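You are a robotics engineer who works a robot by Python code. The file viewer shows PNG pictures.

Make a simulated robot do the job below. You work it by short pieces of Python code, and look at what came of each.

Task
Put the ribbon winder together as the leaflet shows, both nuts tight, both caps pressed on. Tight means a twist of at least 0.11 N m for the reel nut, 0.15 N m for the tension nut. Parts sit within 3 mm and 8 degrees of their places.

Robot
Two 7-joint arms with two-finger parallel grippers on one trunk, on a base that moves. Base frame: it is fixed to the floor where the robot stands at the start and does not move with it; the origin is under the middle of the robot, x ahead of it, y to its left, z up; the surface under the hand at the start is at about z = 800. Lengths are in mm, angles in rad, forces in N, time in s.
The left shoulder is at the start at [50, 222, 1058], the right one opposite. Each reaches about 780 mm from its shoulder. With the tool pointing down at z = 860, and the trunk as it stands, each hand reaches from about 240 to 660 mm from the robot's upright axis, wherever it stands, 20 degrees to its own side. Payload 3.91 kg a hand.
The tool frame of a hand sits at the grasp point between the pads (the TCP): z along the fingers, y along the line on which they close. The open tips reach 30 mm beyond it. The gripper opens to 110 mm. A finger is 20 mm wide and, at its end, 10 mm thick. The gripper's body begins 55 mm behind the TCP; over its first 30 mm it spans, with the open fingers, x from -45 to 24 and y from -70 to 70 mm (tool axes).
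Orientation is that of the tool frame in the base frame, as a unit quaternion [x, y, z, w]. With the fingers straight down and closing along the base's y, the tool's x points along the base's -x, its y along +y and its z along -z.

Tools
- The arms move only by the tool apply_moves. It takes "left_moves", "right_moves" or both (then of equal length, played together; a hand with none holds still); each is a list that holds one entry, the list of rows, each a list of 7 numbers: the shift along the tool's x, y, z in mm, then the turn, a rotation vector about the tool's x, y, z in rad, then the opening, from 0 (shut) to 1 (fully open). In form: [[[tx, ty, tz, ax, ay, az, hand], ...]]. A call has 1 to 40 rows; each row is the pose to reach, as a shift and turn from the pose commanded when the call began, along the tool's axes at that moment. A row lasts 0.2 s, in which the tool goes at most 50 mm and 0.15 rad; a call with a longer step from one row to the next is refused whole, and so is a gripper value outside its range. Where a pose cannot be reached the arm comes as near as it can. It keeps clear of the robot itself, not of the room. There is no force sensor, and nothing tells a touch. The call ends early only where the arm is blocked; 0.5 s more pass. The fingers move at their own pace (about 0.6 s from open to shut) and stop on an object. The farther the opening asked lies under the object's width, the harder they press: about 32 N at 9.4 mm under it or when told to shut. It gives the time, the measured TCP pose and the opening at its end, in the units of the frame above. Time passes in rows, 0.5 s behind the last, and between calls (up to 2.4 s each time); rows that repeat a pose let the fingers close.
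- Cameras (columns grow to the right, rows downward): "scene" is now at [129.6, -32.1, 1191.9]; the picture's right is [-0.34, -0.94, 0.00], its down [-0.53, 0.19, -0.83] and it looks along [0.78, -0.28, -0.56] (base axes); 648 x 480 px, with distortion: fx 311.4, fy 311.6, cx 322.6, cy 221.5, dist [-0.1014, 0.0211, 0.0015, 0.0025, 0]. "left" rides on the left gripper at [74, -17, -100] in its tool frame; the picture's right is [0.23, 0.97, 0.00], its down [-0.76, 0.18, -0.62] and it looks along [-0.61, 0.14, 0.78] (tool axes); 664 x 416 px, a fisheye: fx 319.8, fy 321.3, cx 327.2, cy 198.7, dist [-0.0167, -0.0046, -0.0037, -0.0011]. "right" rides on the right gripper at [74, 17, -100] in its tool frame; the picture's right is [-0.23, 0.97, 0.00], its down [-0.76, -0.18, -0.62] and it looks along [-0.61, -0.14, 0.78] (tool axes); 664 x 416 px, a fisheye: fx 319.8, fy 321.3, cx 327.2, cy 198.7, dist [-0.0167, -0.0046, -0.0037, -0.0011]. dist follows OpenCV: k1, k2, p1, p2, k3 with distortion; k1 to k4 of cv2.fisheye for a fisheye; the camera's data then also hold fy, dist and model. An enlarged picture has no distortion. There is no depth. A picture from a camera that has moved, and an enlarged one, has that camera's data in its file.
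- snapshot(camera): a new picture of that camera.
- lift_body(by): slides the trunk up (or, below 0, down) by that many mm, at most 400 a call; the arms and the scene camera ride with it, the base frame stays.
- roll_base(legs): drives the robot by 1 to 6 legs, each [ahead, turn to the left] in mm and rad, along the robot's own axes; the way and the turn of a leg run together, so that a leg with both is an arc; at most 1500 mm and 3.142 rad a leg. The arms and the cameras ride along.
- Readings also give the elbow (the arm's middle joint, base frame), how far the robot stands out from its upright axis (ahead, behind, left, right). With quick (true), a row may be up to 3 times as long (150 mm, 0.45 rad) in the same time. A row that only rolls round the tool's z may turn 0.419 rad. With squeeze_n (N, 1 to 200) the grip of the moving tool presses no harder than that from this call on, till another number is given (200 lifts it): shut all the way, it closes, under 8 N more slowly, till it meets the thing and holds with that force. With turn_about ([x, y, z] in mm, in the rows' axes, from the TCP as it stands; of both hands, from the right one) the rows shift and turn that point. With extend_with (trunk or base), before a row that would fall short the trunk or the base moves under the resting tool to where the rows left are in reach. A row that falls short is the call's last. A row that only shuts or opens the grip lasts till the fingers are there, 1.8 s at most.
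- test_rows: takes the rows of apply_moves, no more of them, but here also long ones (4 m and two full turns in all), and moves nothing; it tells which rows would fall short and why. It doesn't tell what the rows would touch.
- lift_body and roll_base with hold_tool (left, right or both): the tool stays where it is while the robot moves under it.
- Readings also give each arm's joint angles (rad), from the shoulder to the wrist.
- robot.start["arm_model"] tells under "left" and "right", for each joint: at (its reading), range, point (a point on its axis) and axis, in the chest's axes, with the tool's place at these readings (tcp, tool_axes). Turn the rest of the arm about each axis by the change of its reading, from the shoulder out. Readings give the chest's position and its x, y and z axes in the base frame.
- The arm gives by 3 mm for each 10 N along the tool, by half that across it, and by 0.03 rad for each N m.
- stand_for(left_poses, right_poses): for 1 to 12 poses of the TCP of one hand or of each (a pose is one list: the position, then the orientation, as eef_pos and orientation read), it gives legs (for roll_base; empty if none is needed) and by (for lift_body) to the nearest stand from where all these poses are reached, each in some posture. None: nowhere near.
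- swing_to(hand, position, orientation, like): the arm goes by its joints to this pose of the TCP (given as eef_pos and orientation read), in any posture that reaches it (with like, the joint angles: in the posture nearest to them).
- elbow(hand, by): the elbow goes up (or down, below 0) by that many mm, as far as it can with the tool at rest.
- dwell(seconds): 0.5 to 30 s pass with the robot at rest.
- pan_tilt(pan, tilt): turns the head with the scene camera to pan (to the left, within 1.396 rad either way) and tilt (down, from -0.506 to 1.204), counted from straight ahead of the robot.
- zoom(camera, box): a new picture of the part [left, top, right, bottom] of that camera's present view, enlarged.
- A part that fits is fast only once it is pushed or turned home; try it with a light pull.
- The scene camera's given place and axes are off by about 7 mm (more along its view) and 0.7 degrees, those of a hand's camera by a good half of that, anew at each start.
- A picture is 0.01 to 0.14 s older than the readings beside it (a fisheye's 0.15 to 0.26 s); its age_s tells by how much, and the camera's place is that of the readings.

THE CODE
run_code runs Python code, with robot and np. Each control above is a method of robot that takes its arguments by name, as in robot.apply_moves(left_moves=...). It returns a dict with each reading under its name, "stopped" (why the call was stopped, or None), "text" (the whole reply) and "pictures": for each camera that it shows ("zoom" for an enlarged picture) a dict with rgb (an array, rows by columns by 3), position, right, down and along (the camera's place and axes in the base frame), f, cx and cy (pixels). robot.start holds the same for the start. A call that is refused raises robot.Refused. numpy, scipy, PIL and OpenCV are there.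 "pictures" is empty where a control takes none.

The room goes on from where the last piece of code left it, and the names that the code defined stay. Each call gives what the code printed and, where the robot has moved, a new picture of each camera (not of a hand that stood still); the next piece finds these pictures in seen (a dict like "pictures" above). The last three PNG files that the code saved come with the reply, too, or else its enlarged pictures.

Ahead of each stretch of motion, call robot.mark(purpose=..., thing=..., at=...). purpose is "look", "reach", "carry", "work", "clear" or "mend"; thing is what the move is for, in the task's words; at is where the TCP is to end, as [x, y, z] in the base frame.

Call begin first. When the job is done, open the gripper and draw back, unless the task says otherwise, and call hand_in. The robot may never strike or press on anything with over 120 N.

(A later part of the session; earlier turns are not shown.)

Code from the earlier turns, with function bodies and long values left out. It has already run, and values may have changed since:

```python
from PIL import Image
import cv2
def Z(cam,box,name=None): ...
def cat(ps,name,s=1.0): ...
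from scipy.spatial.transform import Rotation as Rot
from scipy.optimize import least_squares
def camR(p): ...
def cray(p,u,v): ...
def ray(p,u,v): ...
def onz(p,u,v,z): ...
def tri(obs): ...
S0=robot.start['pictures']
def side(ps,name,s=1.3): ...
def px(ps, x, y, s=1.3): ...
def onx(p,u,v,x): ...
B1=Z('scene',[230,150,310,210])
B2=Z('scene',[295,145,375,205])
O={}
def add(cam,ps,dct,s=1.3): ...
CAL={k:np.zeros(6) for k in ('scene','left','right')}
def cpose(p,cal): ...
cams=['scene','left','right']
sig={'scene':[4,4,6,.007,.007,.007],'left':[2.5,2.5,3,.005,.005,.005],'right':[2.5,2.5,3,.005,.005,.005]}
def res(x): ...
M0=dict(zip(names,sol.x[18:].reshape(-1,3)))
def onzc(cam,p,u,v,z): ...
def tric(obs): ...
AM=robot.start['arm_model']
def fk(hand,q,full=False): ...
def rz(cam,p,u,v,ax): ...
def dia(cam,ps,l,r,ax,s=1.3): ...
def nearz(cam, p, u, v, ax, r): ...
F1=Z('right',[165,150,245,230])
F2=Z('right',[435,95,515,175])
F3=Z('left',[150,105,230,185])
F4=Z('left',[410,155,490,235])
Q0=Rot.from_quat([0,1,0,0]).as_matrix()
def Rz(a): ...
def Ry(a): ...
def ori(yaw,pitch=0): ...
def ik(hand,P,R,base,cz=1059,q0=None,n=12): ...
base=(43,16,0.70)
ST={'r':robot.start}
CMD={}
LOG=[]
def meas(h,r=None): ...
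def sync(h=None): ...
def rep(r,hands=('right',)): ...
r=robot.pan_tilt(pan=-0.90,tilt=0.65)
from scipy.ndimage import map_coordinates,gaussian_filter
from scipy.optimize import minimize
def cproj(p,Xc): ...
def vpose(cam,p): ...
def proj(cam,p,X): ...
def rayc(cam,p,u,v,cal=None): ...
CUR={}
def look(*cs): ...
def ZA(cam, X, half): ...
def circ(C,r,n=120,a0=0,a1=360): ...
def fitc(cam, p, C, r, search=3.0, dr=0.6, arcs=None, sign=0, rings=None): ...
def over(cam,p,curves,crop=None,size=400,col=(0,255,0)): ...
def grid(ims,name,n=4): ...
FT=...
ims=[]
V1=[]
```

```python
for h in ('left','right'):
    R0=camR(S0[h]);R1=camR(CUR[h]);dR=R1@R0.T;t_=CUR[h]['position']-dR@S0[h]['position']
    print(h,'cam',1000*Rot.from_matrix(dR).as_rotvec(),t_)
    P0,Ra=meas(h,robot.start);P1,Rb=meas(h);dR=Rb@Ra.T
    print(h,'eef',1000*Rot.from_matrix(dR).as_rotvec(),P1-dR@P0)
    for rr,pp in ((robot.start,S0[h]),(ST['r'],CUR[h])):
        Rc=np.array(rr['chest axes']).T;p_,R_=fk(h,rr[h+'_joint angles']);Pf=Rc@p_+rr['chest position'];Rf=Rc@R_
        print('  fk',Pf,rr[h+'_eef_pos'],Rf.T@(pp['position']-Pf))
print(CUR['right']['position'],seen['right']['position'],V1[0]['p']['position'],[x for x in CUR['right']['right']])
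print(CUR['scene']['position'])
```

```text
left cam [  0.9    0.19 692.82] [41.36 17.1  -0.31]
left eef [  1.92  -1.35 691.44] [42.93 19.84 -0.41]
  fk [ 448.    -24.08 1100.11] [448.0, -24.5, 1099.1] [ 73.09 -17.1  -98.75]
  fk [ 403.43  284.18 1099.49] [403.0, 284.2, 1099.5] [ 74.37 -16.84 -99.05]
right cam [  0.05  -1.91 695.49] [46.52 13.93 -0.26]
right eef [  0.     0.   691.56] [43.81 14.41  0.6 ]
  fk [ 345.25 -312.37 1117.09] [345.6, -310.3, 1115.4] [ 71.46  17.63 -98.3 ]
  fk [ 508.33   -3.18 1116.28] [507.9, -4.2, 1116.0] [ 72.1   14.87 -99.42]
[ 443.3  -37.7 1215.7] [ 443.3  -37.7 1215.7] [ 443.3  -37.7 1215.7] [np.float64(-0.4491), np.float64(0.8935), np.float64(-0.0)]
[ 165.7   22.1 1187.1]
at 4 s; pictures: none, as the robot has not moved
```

```python
NOM={'right':(np.array([74.,17,-100]),np.array([[-0.2278,0.9737,0],[-0.7616,-0.1782,-0.6231],[-0.6067,-0.1418,0.7822]]).T),
     'left':(np.array([74.,-17,-100]),np.array([[0.2278,0.9737,0],[-0.7616,0.1782,-0.6231],[-0.6067,0.1418,0.7822]]).T)}
for k in NOM:
    U,S_,Vt=np.linalg.svd(NOM[k][1]);NOM[k]=(NOM[k][0],U@Vt)
def camtool(h,cal=None):
    cal=CAL[h] if cal is None else cal;t_,R=NOM[h];return t_+R@cal[:3],R@Rot.from_rotvec(cal[3:]).as_matrix()
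FO={'right':[(px([F1,F2],524,158),(1,-1),110),(px([F1,F2],688,462),(-1,-1),110),(px([F1,F2],1026,272),(1,1),110),(px([F1,F2],1020,600),(-1,1),110)],
    'left':[(px([F3,F4],641,248),(1,-1),110),(px([F3,F4],646,572),(-1,-1),110),(px([F3,F4],1169,175),(1,1),110),(px([F3,F4],1012,462),(-1,1),110)]}
for h in FO:
    t_,R=camtool(h,np.zeros(6))
    for (p,u,v),(sx,sy),w in FO[h]:
        d_=R@cray(p,u,v);print(h,sx,sy,t_+d_*(30-t_[2])/d_[2])
# right camera: plate features and blue flanges
R1=Z('right',[50,110,170,210]);R2=Z('right',[130,75,240,160]);side([R1,R2],'t1.png')
B3=Z('scene',[290,138,370,198]);B4=Z('scene',[355,138,435,198]);side([B3,B4],'t2.png')
```

```text
right 1 -1 [  9.92 -57.14  30.  ]
right -1 -1 [-10.73 -57.28  30.  ]
right 1 1 [ 9.99 59.79 30.  ]
right -1 1 [-10.9   59.97  30.  ]
left 1 -1 [  5.62 -57.46  30.  ]
left -1 -1 [-14.63 -57.48  30.  ]
left 1 1 [ 5.75 57.58 30.  ]
left -1 1 [-14.38  57.63  30.  ]
at 4 s; pictures: t1.png, t2.png
```

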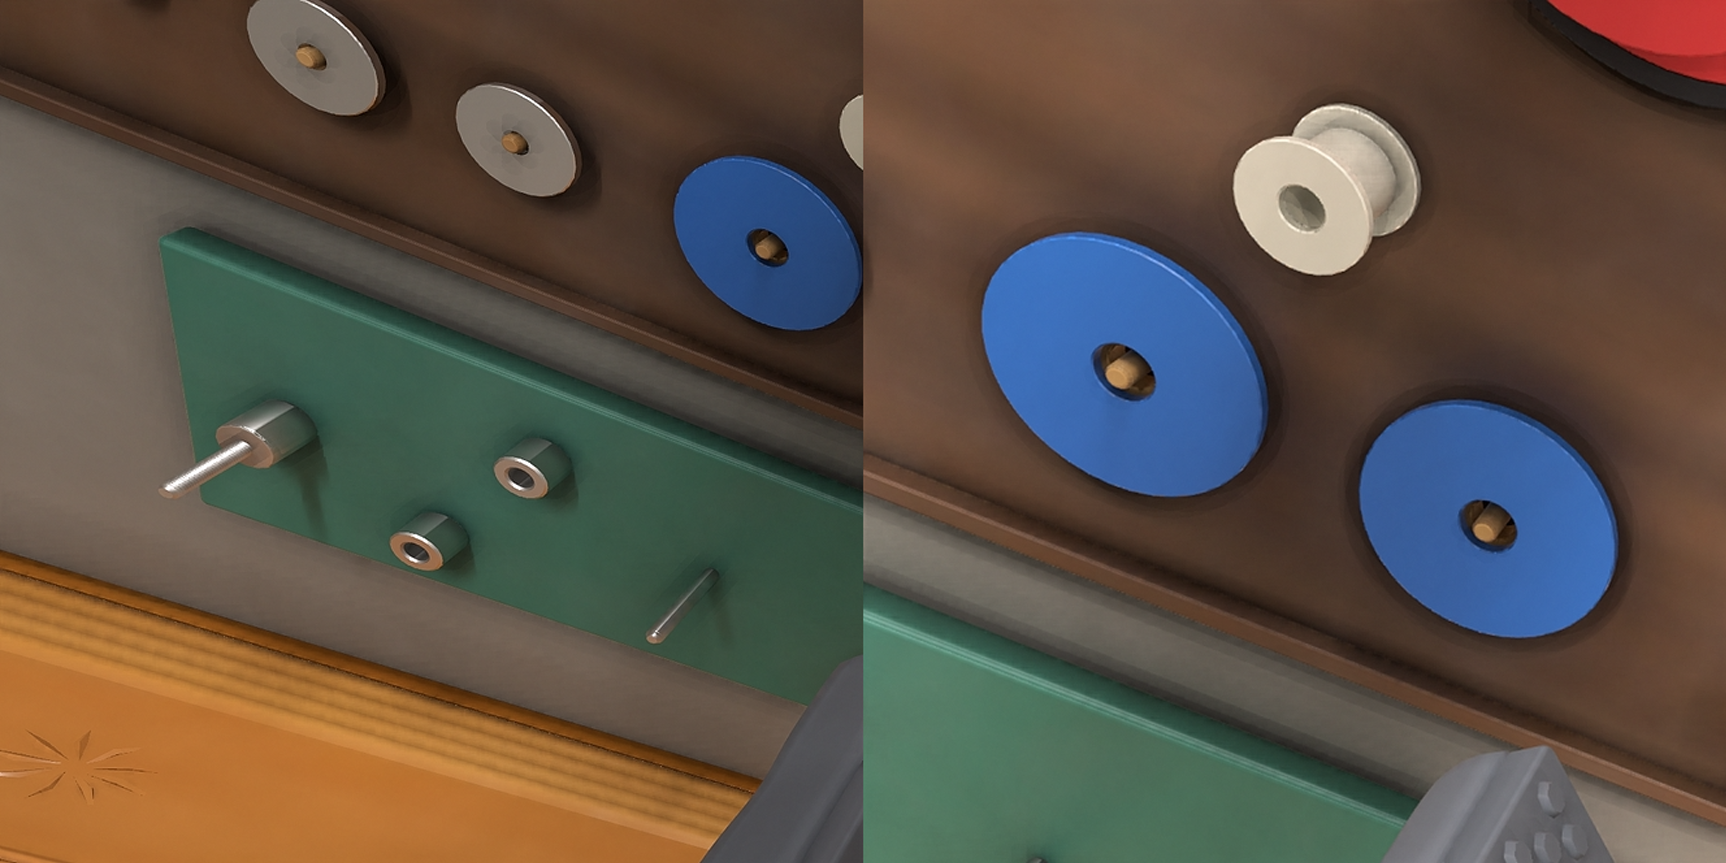

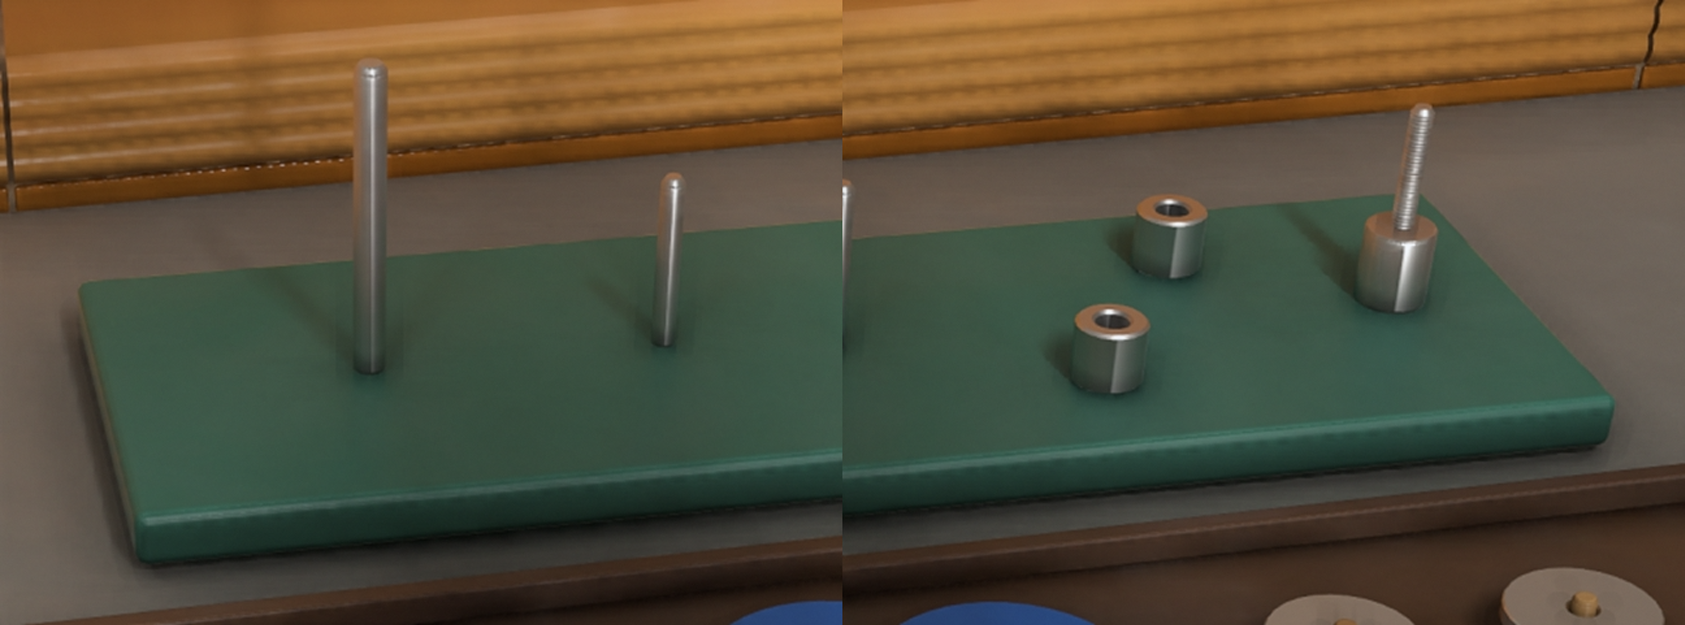

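```python
add('right',[R1,R2],dict(s1=(521,477),s2=(415,550),ttop=(167,492),p2t=(653,639),p2b=(712,573),disc2=(307,57),disc1=(511,144),blue2=(1119,376),blue1=(1486,531)))
add('scene',[B3,B4],dict(s1=(1112,320),s2=(1172,208),ttop=(1422,108),p2t=(674,177),p2b=(663,340),p1t=(371,65),p1b=(370,366)))
add('scene',[B1,B2],dict(s1=(1080,372),s2=(1145,262),ttop=(1366,153),p2t=(641,209),p1t=(329,120)))
for ft in V1: O[ft['n']].append((ft['cam'],ft['p'],*ft['uv']))
def vkey(cam,p): return (cam,)+tuple(np.round(p['position'],1))
def BA(O,cons=(),show=True,extra=None):
    names=[n for n in O if len(O[n])>=2];views=sorted({vkey(o[0],o[1]) for n in names for o in O[n]})
    vp={vkey(o[0],o[1]):o[1] for n in names for o in O[n]}
    X0=np.array([tri([o[1:4] for o in O[n]])[0] for n in names])
    oi=np.array([(i,views.index(vkey(o[0],o[1]))) for i,n in enumerate(names) for o in O[n]]);od=np.array([cray(*o[1:4]) for n in names for o in O[n]])
    ow=np.array([o[4] if len(o)>4 else 0.0008 for n in names for o in O[n]])
    P0=np.array([vp[v]['position'] for v in views]);R0=np.array([camR(vp[v]) for v in views]);ci=np.array([cams.index(v[0]) for v in views]);nv=len(views)
    def poses(x):
        cal=x[:18].reshape(3,6)[ci];nz=x[18:18+6*nv].reshape(-1,6)
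        return P0+np.einsum('nij,nj->ni',R0,cal[:,:3])+nz[:,:3],Rot.from_rotvec(nz[:,3:]).as_matrix()@R0@Rot.from_rotvec(cal[:,3:]).as_matrix()
    def res(x):
        Pv,Rv=poses(x);X=x[18+6*nv:].reshape(-1,3);w=np.einsum('nji,nj->ni',Rv[oi[:,1]],X[oi[:,0]]-Pv[oi[:,1]]);w/=np.linalg.norm(w,axis=1)[:,None]
        r=[((w-od)/ow[:,None]).ravel(),x[:18]/np.concatenate([sig[c_] for c_ in cams]),(x[18:18+6*nv].reshape(-1,6)/[.9,.9,.7,.0012,.0012,.002]).ravel()]
        D=dict(zip(names,X));r.append(np.array([fn(D) for fn in cons]))
        if extra: r.append(extra({c_:x[6*i:6*i+6] for i,c_ in enumerate(cams)}))
        return np.concatenate(r)
    so=least_squares(res,np.r_[np.zeros(18+6*nv),X0.ravel()],loss='soft_l1',f_scale=2,x_scale='jac')
    for i,c_ in enumerate(cams): CAL[c_]=so.x[6*i:6*i+6]
    Pv,Rv=poses(so.x);VP={v:(Pv[i],Rv[i]) for i,v in enumerate(views)}
    D=dict(zip(names,so.x[18+6*nv:].reshape(-1,3)))
    if show:
        print('cost',so.cost,'n',len(od))
        for c_ in cams: print(c_,CAL[c_][:3],CAL[c_][3:]*1000)
        for n in names: print(n,D[n],end='; ')
        print()
    return D,VP
cons=[lambda D,a_=a_,b_=b_:(D[a_][2]-D[b_][2])/0.3 for a_,b_ in [('washL','washR'),('disc1','disc2'),('rollL','rollR'),('s1','s2'),('p1b','p2b')]]+[lambda D,k=k,n=n:(D[n+'t'][k]-D[n+'b'][k])/0.3 for k in (0,1) for n in ('p1','p2')]
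M1,VP=BA(O,cons)
```

```text
cost 20.0397340441274 n 94
scene [ 0.3  -0.8  -6.67] [1.86 0.98 0.2 ]
left [ 0.66 -0.35 -0.71] [2.2  6.3  2.08]
right [-0.32  0.17  2.04] [ 3.12 -1.34  1.55]
felt [492.11  -9.51 816.63]; spool [ 518.34 -107.05  874.7 ]; blue1 [ 681.19 -112.33  825.61]; rollL [692.07 -30.21 841.22]; washL [679.09  44.04 813.46]; trayFL [740.36  66.7  819.85]; p1b [ 840.57 -127.3   818.77]; p2b [ 838.03 -201.    818.78]; handle [ 410.19 -287.13  843.26]; pinA [ 444.14 -320.2   867.53]; pinB [ 443.23 -374.92  867.86]; nut2 [ 478.89 -384.73  827.12]; nut1 [ 474.65 -268.84  827.12]; cpin [ 485.59 -339.52  860.18]; csq [ 528.24 -343.48  820.07]; core [ 554.85 -292.61  837.09]; spin [ 511.47 -216.86  882.63]; washR [ 607.77 -274.71  813.53]; peg [ 677.79 -377.1   827.03]; disc2 [ 679.14 -322.42  826.17]; rollR [ 618.6  -157.04  841.23]; blue2 [ 680.83 -192.77  825.37]; disc1 [ 679.55 -267.5   826.13]; s1 [ 805.46 -260.66  835.79]; s2 [ 860.66 -297.84  835.79]; ttop [ 832.93 -347.88  870.49]; p2t [ 838.04 -200.98  862.06]; p1t [ 840.56 -127.33  895.46];
at 4 s; pictures: none, as the robot has not moved
```

```python
CV={'right':np.array([508.1,-3.7,1116.1,39.68,0,110.]),'left':np.array([403.2,284.2,1099.5,39.68,0,110.])}
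def setcmd(h): CMD[h]=(CV[h][:3].copy(),ori(CV[h][3],CV[h][4]))
for h in CV:setcmd(h)
def W(p=None,yaw=None,pitch=None,w=None,v=45,blend=40,d=None,om=0.14): return dict(p=p,yaw=yaw,pitch=pitch,w=w,v=v,blend=blend,d=d,om=om)
def plan(h,wps,ramp=2.0,start=None):
    pts=[(CV[h] if start is None else start).copy()];vs=[];bl=[];oms=[]
    for w in wps:
        q=pts[-1].copy()
        if w['p'] is not None:q[:3]=w['p']
        if w['d'] is not None:q[:3]+=w['d']
        for i,k in ((3,'yaw'),(4,'pitch'),(5,'w')):
            if w[k] is not None:q[i]=w[k]
        pts.append(q);vs.append(w['v']);bl.append(w['blend']);oms.append(w['om'])
    dense=[pts[0]];vv=[];n=len(wps)
    L=[max(np.linalg.norm(pts[i+1][:3]-pts[i][:3]),1e-6) for i in range(n)]
    for i in range(n):
        A,B=pts[i],pts[i+1];a0=dense[-1]
        fe=min(0.5,bl[i]/L[i]) if i<n-1 else 0
        E=B+(A-B)*fe
        for s in np.linspace(0,1,41)[1:]: dense.append(a0+(E-a0)*s);vv.append((vs[i],oms[i]))
        if i<n-1 and fe>0:
            F=B+(pts[i+2]-B)*min(0.5,bl[i]/L[i+1])
            for s in np.linspace(0,1,41)[1:]: dense.append((1-s)**2*E+2*s*(1-s)*B+s*s*F);vv.append((vs[i]*(1-s)+vs[i+1]*s,min(oms[i],oms[i+1])))
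    dense=np.array(dense);dd=np.diff(dense,axis=0);vv=np.array(vv)
    dt=np.maximum.reduce([np.linalg.norm(dd[:,:3],axis=1)/vv[:,0],np.radians(np.hypot(dd[:,3],dd[:,4]))/vv[:,1],np.abs(dd[:,5])/40,np.full(len(dd),1e-9)])
    T=np.r_[0,np.cumsum(dt)];ramp=min(ramp,T[-1]);N=max(1,int(np.ceil(T[-1]+ramp-0.02)))
    tt=np.arange(1,N+1)/N;a_=min(0.5,ramp/(T[-1]+ramp))
    if a_>1e-6:
        vm=1/(1-a_);s=np.where(tt<a_,vm*tt**2/(2*a_),np.where(tt>1-a_,1-vm*(1-tt)**2/(2*a_),vm*(tt-a_/2)))
    else: s=tt
    return np.stack([np.interp(s*T[-1],T,dense[:,k]) for k in range(6)],1)
def torows(h,tr):
    P0,R0=CV[h][:3],ori(CV[h][3],CV[h][4]);rows=[];prev=np.zeros(3)
    for q in tr:
        rv=Rot.from_matrix(R0.T@ori(q[3],q[4])).as_rotvec();n_=np.linalg.norm(rv)
        if n_>1e-9:
            alt=rv*(1-2*np.pi/n_)
            if np.linalg.norm(alt-prev)<np.linalg.norm(rv-prev): rv=alt
        prev=rv;rows.append([float(x) for x in np.r_[R0.T@(q[:3]-P0),rv,np.clip(q[5]/110,0,1)]])
    return rows
def test(h,wps,**k):
    tr=plan(h,wps,**k);print(len(tr),'rows');print(robot.test_rows(**{h+'_moves':[torows(h,tr[:40])]})['text'])
def run(h,tr,**kw):
    tr=np.array(tr)
    for i in range(0,len(tr),40):
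        part=tr[i:i+40];r=robot.apply_moves(**{h+'_moves':[torows(h,part)]},**kw)
        CV[h]=part[-1].copy();setcmd(h);rep(r,(h,));LOG.append((h,CV[h].copy(),r))
        if r.get('stopped'): print(r['text']);raise RuntimeError('stopped')
    return r
def go(h,wps,ramp=2.0,**kw): return run(h,plan(h,wps,ramp),**kw)
G=np.array([832.6,-201,853.5]);ax_=ori(-180,-25)[:,2];print(ax_)
test('right',[W(G-75*ax_,-180,-25,40)])
test('right',[W(G-75*ax_,-180,-25,40),W(G)])
```

```text
[ 0.42  0.   -0.91]
30 rows
every row is in reach
31 rows
every row is in reach
at 4 s; pictures: scene
```

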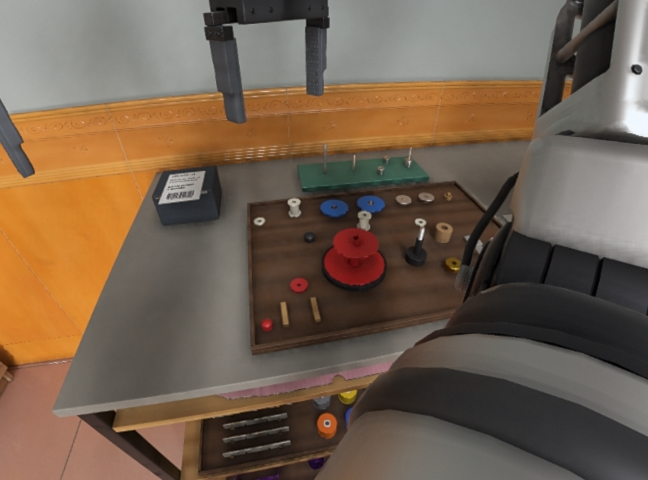

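```python
robot.mark(purpose='reach',thing='base plate of the ribbon winder',at=G.tolist())
r=go('right',[W(G-65*ax_,-180,-25,40)])
look('scene','right')
def implied(h):
    p=CUR[h];t_,R=NOM[h];Rt=camR(p)@R.T;return p['position']-Rt@t_,Rt
P,R=implied('right');print('cam-implied',P-CMD['right'][0],1000*Rot.from_matrix(R@CMD['right'][1].T).as_rotvec())
```

```text
t=10.5 right pos [ 805.4 -199.7  912.6] err [0.27 1.3  0.19] rot err(mrad) [-3.47 -5.13 -2.82] w 40.3 q [-0.58  2.27 -0.31  1.19 -0.62  0.65  0.2 ] elbow [ 463.  -224.9 1203.4] chest z 1058.5
cam-implied [1.99 0.85 0.05] [-2.59 -3.93 -2.9 ]
at 11 s; pictures: scene, right
```

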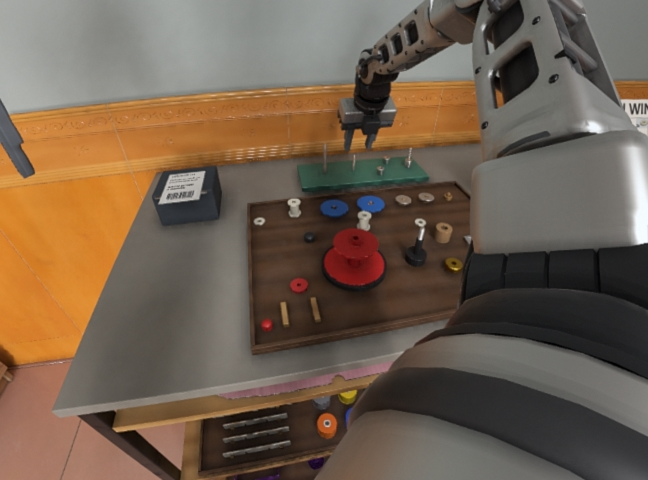

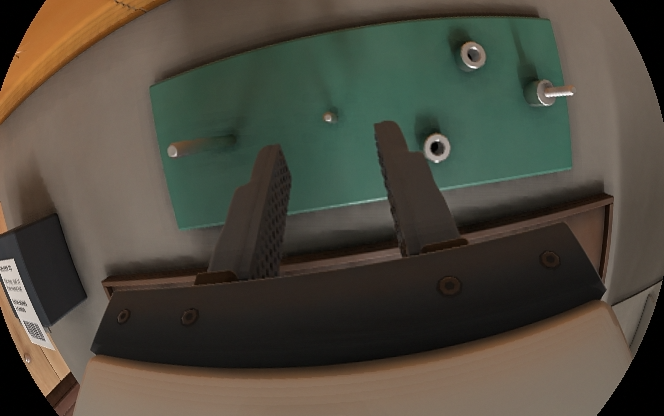

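```python
P1=Z('right',[155,105,250,185]);P2=Z('right',[250,95,350,200]);P3=Z('right',[360,100,465,200]);P4=Z('right',[450,20,590,130])
side([P1,P2],'t1.png');side([P3,P4],'t2.png')
P5=Z('scene',[320,110,400,180]);Image.fromarray(P5['rgb']).save('t3.png')
```

```text
at 11 s; pictures: t1.png, t2.png, t3.png
```

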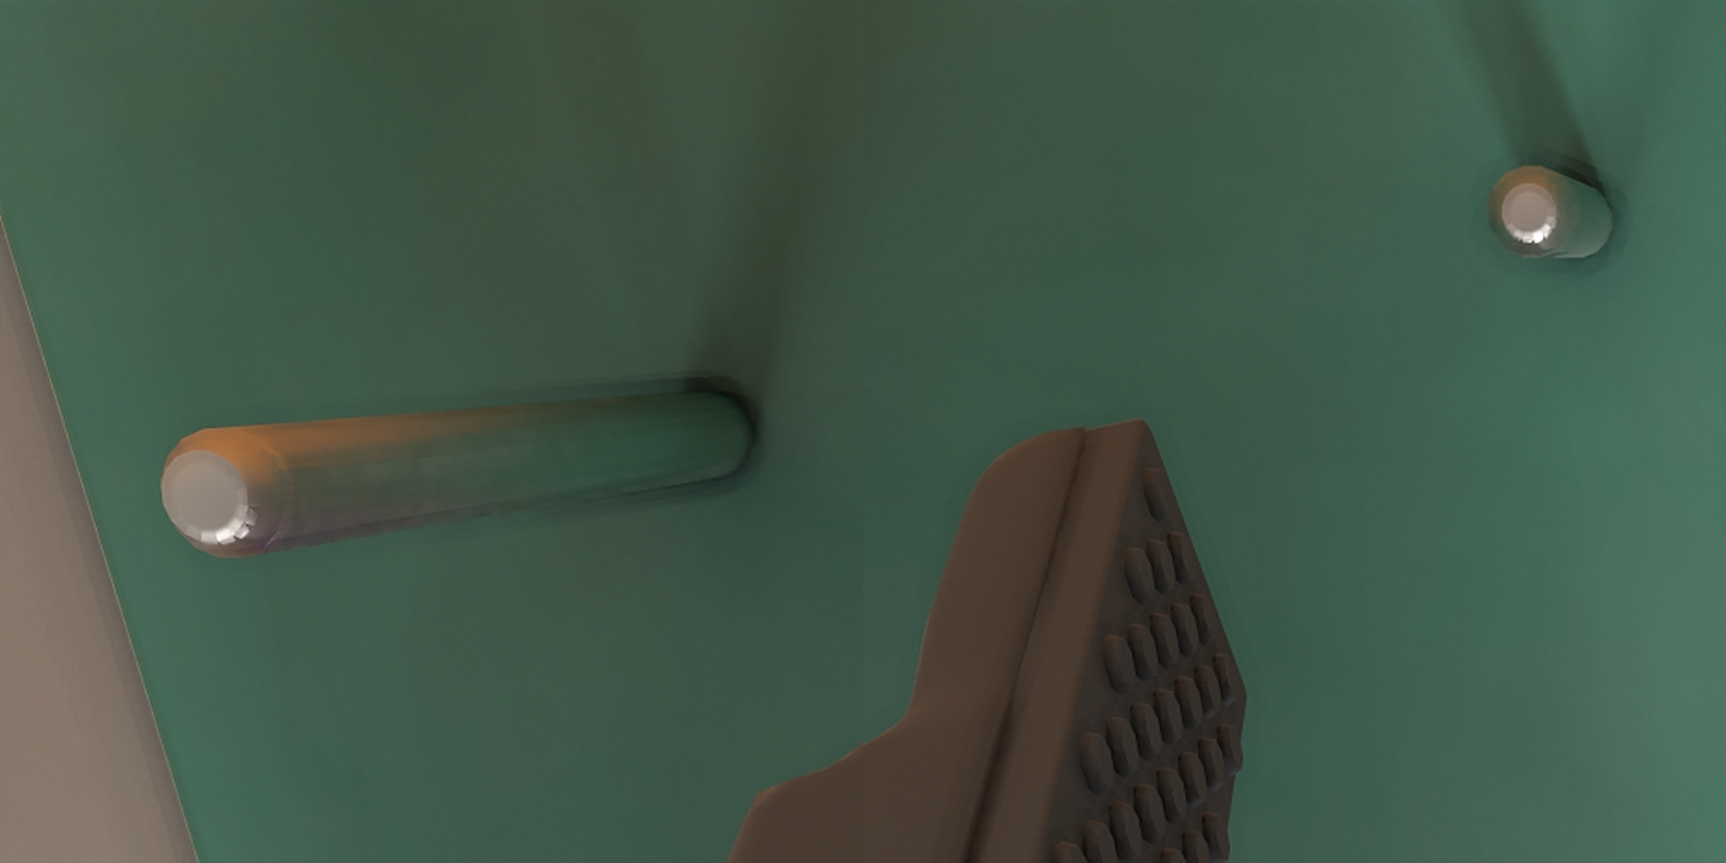

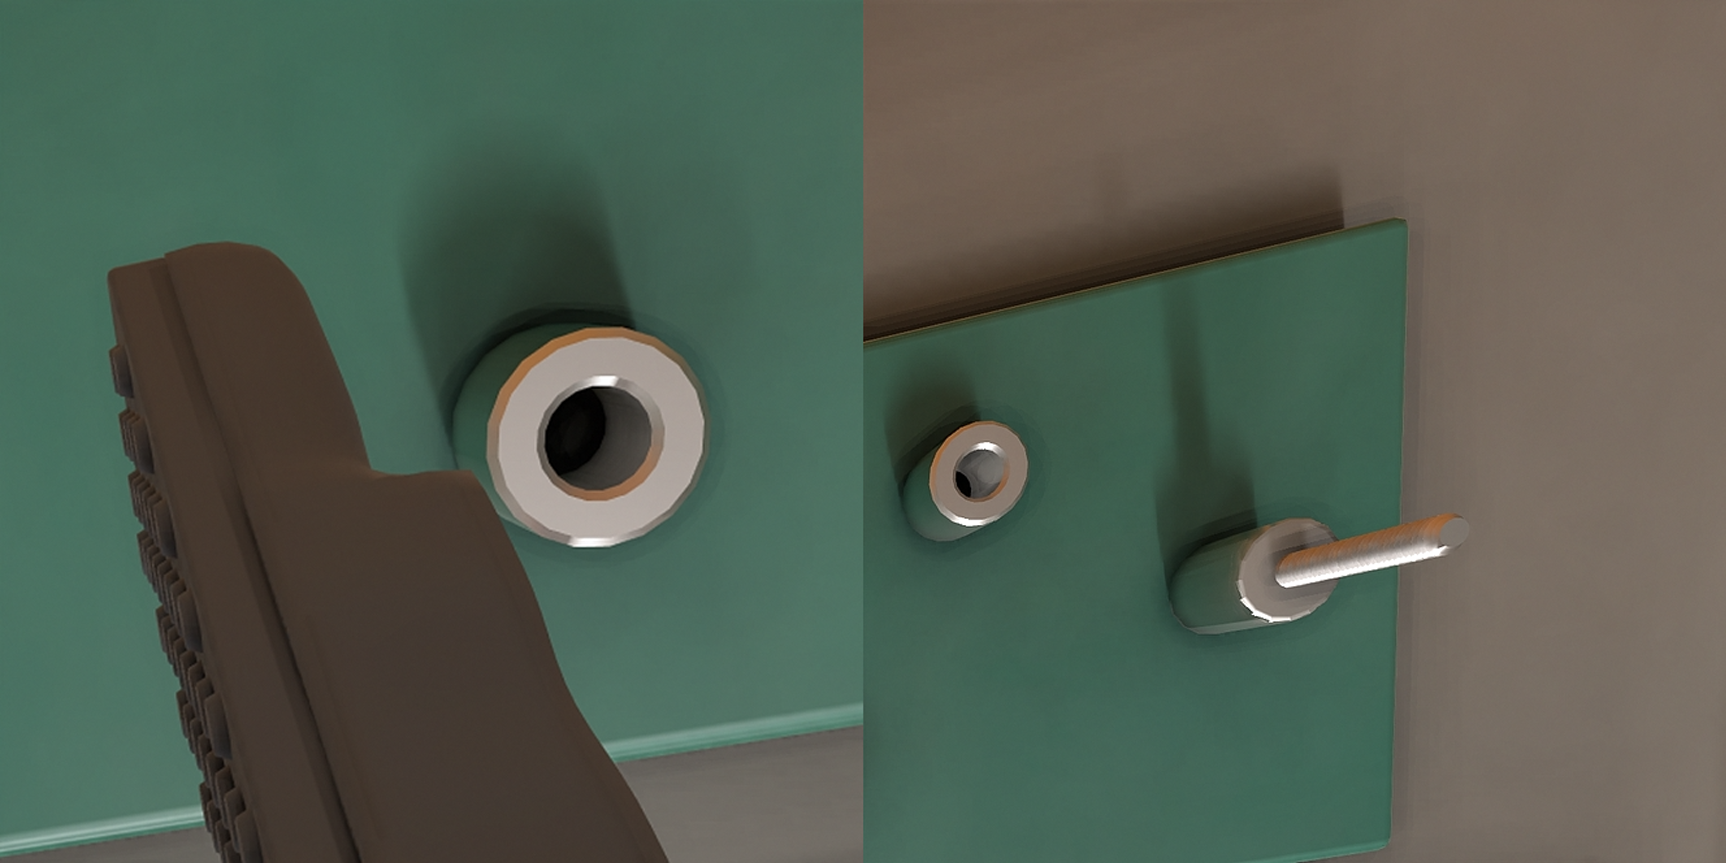

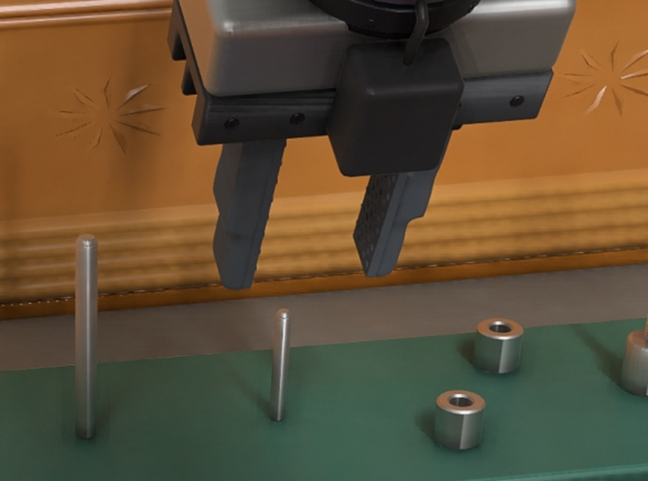

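```python
add('right',[P1,P2],dict(p1t=(204,493),p2t=(1528,211),p1b=(712,436),p2b=(1578,219)))
add('right',[P3,P4],dict(s1=(600,437),s2=(981,472),ttop=(1455,531)))
FO['right']+=[(px([P1,P2],1145,419),(1,-1),40.3),(px([P1,P2],1247,695),(-1,-1),40.3),(px([P3,P4],107,268),(1,1),40.3)]
def fres(h,cal,d,hw=10,zt=30):
    t_,R=camtool(h,cal);r=[]
    for (p,u,v),(sx,sy),w in FO[h]:
        X=np.array([sx*hw,sy*(w/2+d),zt]);w_=R.T@(X-t_);r+=list((w_/np.linalg.norm(w_)-cray(p,u,v))/0.0007)
    return np.array(r)
so=least_squares(lambda x:np.r_[fres('right',x[:6],x[6],x[7]),x[:6]/sig['right'],(x[7]-10)/.3],np.r_[np.zeros(6),1,10])
print(so.x[:3],so.x[3:6]*1000,so.x[6:],so.cost,camtool('right',so.x[:6])[0])
PD=so.x[6];HW=so.x[7]
M1,VP=BA(O,cons,extra=lambda cal:np.r_[fres('right',cal['right'],PD,HW),fres('left',cal['left'],PD,HW)])
print(camtool('right')[0],camtool('left')[0])
def toolfromview(h,pose):
    t_,R=camtool(h);Rt=pose[1]@R.T;return pose[0]-Rt@t_,Rt
Pt,Rt=toolfromview('right',VP[vkey('right',P1)]);print('tool',Pt-CMD['right'][0],1000*Rot.from_matrix(Rt@CMD['right'][1].T).as_rotvec())
```

```text
[-1.4  -0.7   6.57] [ 1.79  0.42 -0.46] [0.94 9.85] 9.017389088432951 [ 70.87  14.83 -94.42]
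cost 37.32814232280519 n 101
scene [ 1.61  1.46 -3.51] [ 1.87 -0.73 -0.93]
left [-0.28 -3.53  1.67] [2.57 6.79 2.14]
right [-1.28 -0.24  6.64] [ 5.19 -0.41 -0.4 ]
felt [492.46 -10.35 813.43]; spool [ 518.71 -107.69  871.56]; blue1 [ 681.23 -112.6   822.51]; rollL [691.86 -30.64 838.15]; washL [678.77  43.4  810.44]; trayFL [739.78  66.16 816.89]; p1b [ 838.19 -126.86  816.85]; p2b [ 836.27 -200.29  816.85]; handle [ 411.2  -287.67  840.16]; pinA [ 445.17 -320.62  864.38]; pinB [ 444.38 -375.24  864.7 ]; nut2 [ 479.94 -384.92  824.05]; nut1 [ 475.46 -269.27  824.05]; cpin [ 486.56 -339.8   857.04]; csq [ 529.08 -343.63  817.01]; core [ 555.53 -292.81  834.  ]; spin [ 512.14 -217.32  879.45]; washR [ 608.3  -274.82  810.5 ]; peg [ 678.28 -376.8   823.97]; disc2 [ 679.61 -322.29  823.06]; rollR [ 618.93 -157.33  838.13]; blue2 [ 681.07 -192.88  822.22]; disc1 [ 679.93 -267.47  823.03]; s1 [ 806.5  -260.89  832.04]; s2 [ 861.42 -297.52  832.08]; ttop [ 832.08 -346.74  868.03]; p2t [ 836.26 -200.21  859.92]; p1t [ 838.47 -126.67  893.77]; 
[ 70.44  14.85 -94.66] [ 75.62 -17.67 -96.49]
tool [ 1.93  0.77 -0.51] [-2.4  -4.32 -3.3 ]
at 11 s; pictures: none, as the robot has not moved
```

```python
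G=np.array([829.0,-201.0,852.3])
robot.mark(purpose='reach',thing='base plate of the ribbon winder',at=G.tolist())
go('right',[W(G,w=18,v=25)])
go('right',[W(w=0)],ramp=0)
robot.mark(purpose='carry',thing='base plate of the ribbon winder',at=[512,145,853])
go('right',[W(d=[0,0,10],v=4)])
look('scene','right')
P5=Z('scene',[290,130,440,200]);Image.fromarray(P5['rgb']).save('t3.png')
```

```text
t=12.2 right pos [ 829.2 -200.3  850. ] err [ 0.2  0.7 -2.3] rot err(mrad) [-3.47 -1.22 -2.82] w 18.1 q [-0.88  2.2  -0.12  1.01 -0.58  0.61  0.15] elbow [ 491.5 -215.8 1153.2] chest z 1058.5
t=12.8 right pos [ 829.2 -201.2  851.2] err [ 0.2 -0.2 -1.1] rot err(mrad) [ 0.87  0.73 -3.91] w 5.8 q [-0.88  2.2  -0.12  1.01 -0.58  0.61  0.15] elbow [ 491.5 -215.8 1153.2] chest z 1058.5
t=13.9 right pos [ 829.2 -201.2  851.3] err [  0.2  -0.2 -11. ] rot err(mrad) [-1.09 10.93 -4.34] w 5.8 q [-0.87  2.2  -0.12  1.01 -0.58  0.62  0.15] elbow [ 490.6 -214.  1154.4] chest z 1056.9
at 14 s; pictures: scene, right, t3.png
```

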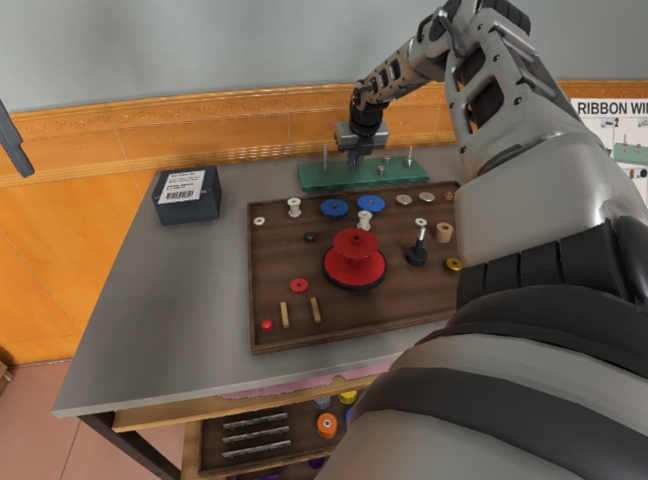

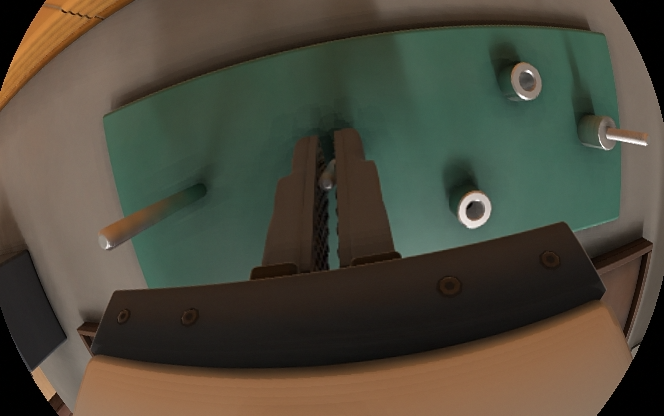

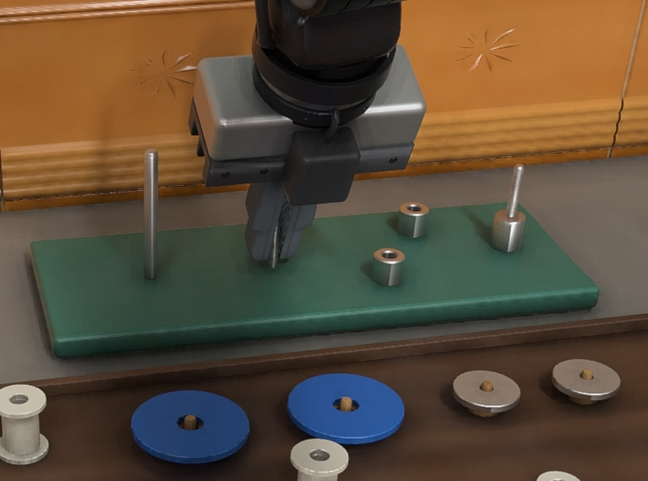

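```python
B5=Z('scene',[290,138,370,198]);B6=Z('scene',[355,138,435,198])
print(B5['position'],B3['position'])
def dif(a_,b_):
    ga=cv2.cvtColor(a_['rgb'],cv2.COLOR_RGB2GRAY);gb=cv2.cvtColor(b_['rgb'],cv2.COLOR_RGB2GRAY);return np.stack([ga,gb,gb],-1)
side([np.clip(dif(B3,B5)*1.6,0,255).astype(np.uint8),np.clip(dif(B4,B6)*1.6,0,255).astype(np.uint8)],'t1.png')
def shift(a_,b_,box):
    x0,y0,x1,y1=box;ga=cv2.cvtColor(a_['rgb'],cv2.COLOR_RGB2GRAY).astype(np.float32);gb=cv2.cvtColor(b_['rgb'],cv2.COLOR_RGB2GRAY).astype(np.float32)
    M=np.array([[1,0,x0],[0,1,y0]],np.float32);cc,M=cv2.findTransformECC(ga[y0:y1,x0:x1],gb,M,cv2.MOTION_TRANSLATION,(3,100,1e-6),None,3)
    return M[:,2]-[x0,y0],round(cc,3)
print('p1 top',shift(B3,B5,(260,30,310,90)),'NL corner',shift(B3,B5,(80,370,160,445)),'wall',shift(B3,B5,(5,100,120,190)),'tray',shift(B3,B5,(520,425,640,478)))
print('t top',shift(B4,B6,(425,65,470,110)),'NR',shift(B4,B6,(540,280,610,350)),'s1',shift(B4,B6,(165,225,250,305)),'wall',shift(B4,B6,(560,10,645,80)),'disc',shift(B4,B6,(490,425,640,478)))
```

```text
[ 168.    21.9 1186.8] [ 165.7   22.1 1187.1]
p1 top (array([ 0.37, -5.04]), 0.94) NL corner (array([ 0.25, -3.29]), 0.986) wall (array([ 0.01, -5.06]), 0.978) tray (array([ 2.27, -3.2 ]), 0.989)
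t top (array([ 3.3 , -4.63]), 0.99) NR (array([ 3.3 , -3.59]), 0.997) s1 (array([ 2.27, -3.96]), 0.993) wall (array([ 3.34, -5.12]), 0.978) disc (array([ 3.63, -2.94]), 0.999)
at 14 s; pictures: t1.png
```

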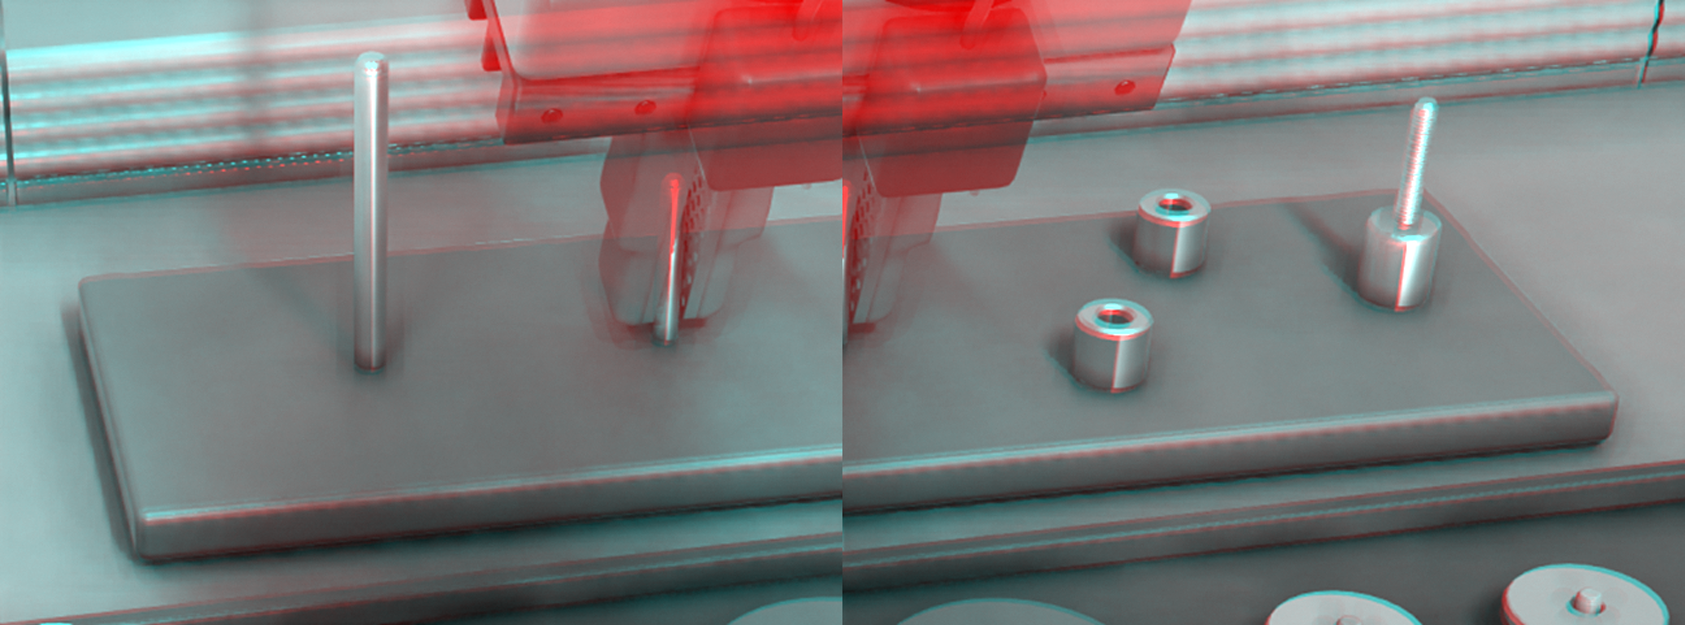

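```python
go('right',[W(d=[-3,0,0],v=2)],ramp=0)
B7=Z('scene',[290,138,370,198]);B8=Z('scene',[355,138,435,198])
print('p1 top',shift(B5,B7,(260,30,310,90)),'NL corner',shift(B5,B7,(80,370,160,445)),'wall',shift(B5,B7,(5,100,120,190)),'tray',shift(B5,B7,(520,425,640,478)))
print('t top',shift(B6,B8,(425,65,470,110)),'NR',shift(B6,B8,(540,280,610,350)),'s1',shift(B6,B8,(165,225,250,305)),'wall',shift(B6,B8,(560,10,645,80)),'disc',shift(B6,B8,(490,425,640,478)))
```

```text
t=14.7 right pos [ 828.7 -201.4  852.7] err [ 2.7 -0.4 -9.6] rot err(mrad) [-1.09  8.98 -4.34] w 5.8 q [-0.86  2.21 -0.13  1.03 -0.58  0.62  0.15] elbow [ 491.  -215.8 1156.3] chest z 1057.2
p1 top (array([0.63, 0.96]), 0.985) NL corner (array([1.1 , 1.69]), 0.996) wall (array([0.21, 0.16]), 0.995) tray (array([0.77, 0.54]), 0.997)
t top (array([0.71, 0.49]), 0.992) NR (array([1.01, 0.51]), 0.998) s1 (array([0.96, 0.97]), 0.998) wall (array([0.17, 0.17]), 0.996) disc (array([0.25, 0.64]), 0.999)
at 15 s; pictures: scene, 090_zoom.png, 091_zoom.png
```

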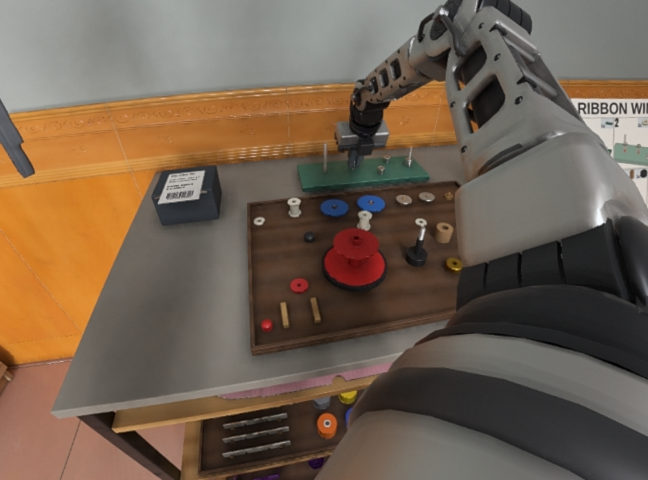

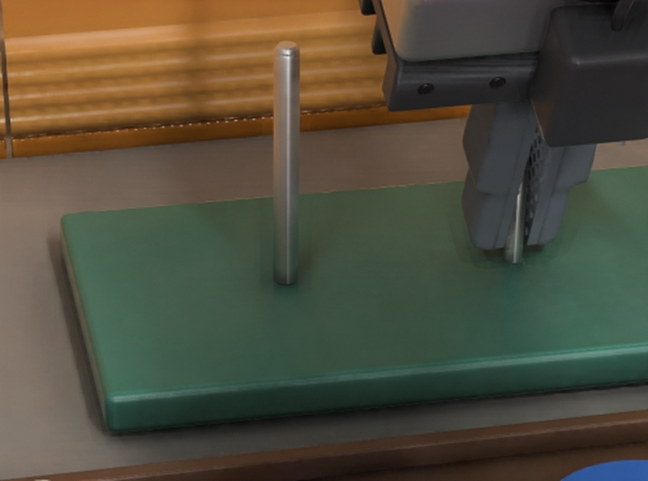

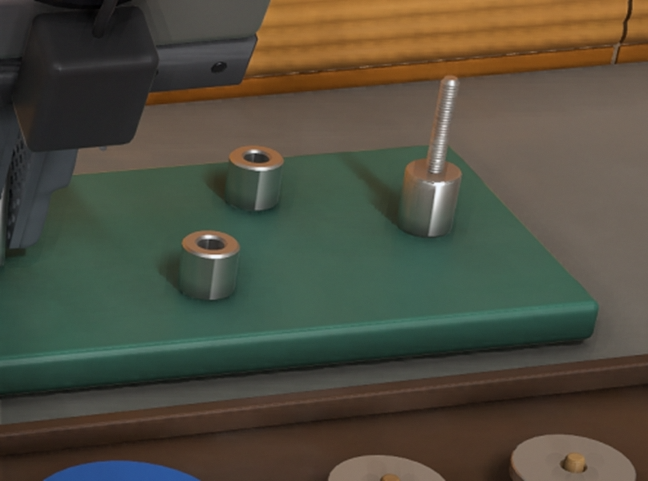

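```python
old=CUR['right'];look('right','scene');new=CUR['right']
for n,bx in dict(s1=(452,186,496,232),s2=(505,58,547,104),t=(580,112,650,155),p1=(95,222,135,255),cornerFL=(95,103,130,135),trayR=(620,232,658,270),box=(3,245,50,310),trayL=(72,318,92,345),wall=(20,10,110,70),finger=(275,130,318,200),p2=(319,168,336,192)).items():
    try: print(n,shift(old,new,bx))
    except Exception as ex: print(n,'fail')
Q1=Z('right',[280,110,390,220]);Q2=Z('scene',[335,145,375,185]);side([Q1,Q2],'t1.png')
```

```text
s1 (array([-0.45, -0.75]), 0.998)
s2 (array([-0.46, -0.34]), 0.997)
t (array([-0.55, -0.3 ]), 0.998)
p1 (array([ 0.68, -0.28]), 0.997)
cornerFL (array([ 0.11, -0.4 ]), 0.999)
trayR (array([-0.56, -0.59]), 0.998)
box (array([ 0.14, -0.63]), 0.999)
trayL (array([ 0.12, -0.99]), 0.999)
wall (array([ 0.27, -0.51]), 0.996)
finger (array([-0.04,  0.06]), 0.995)
p2 (array([-0.18, -0.14]), 0.968)
at 15 s; pictures: t1.png
```

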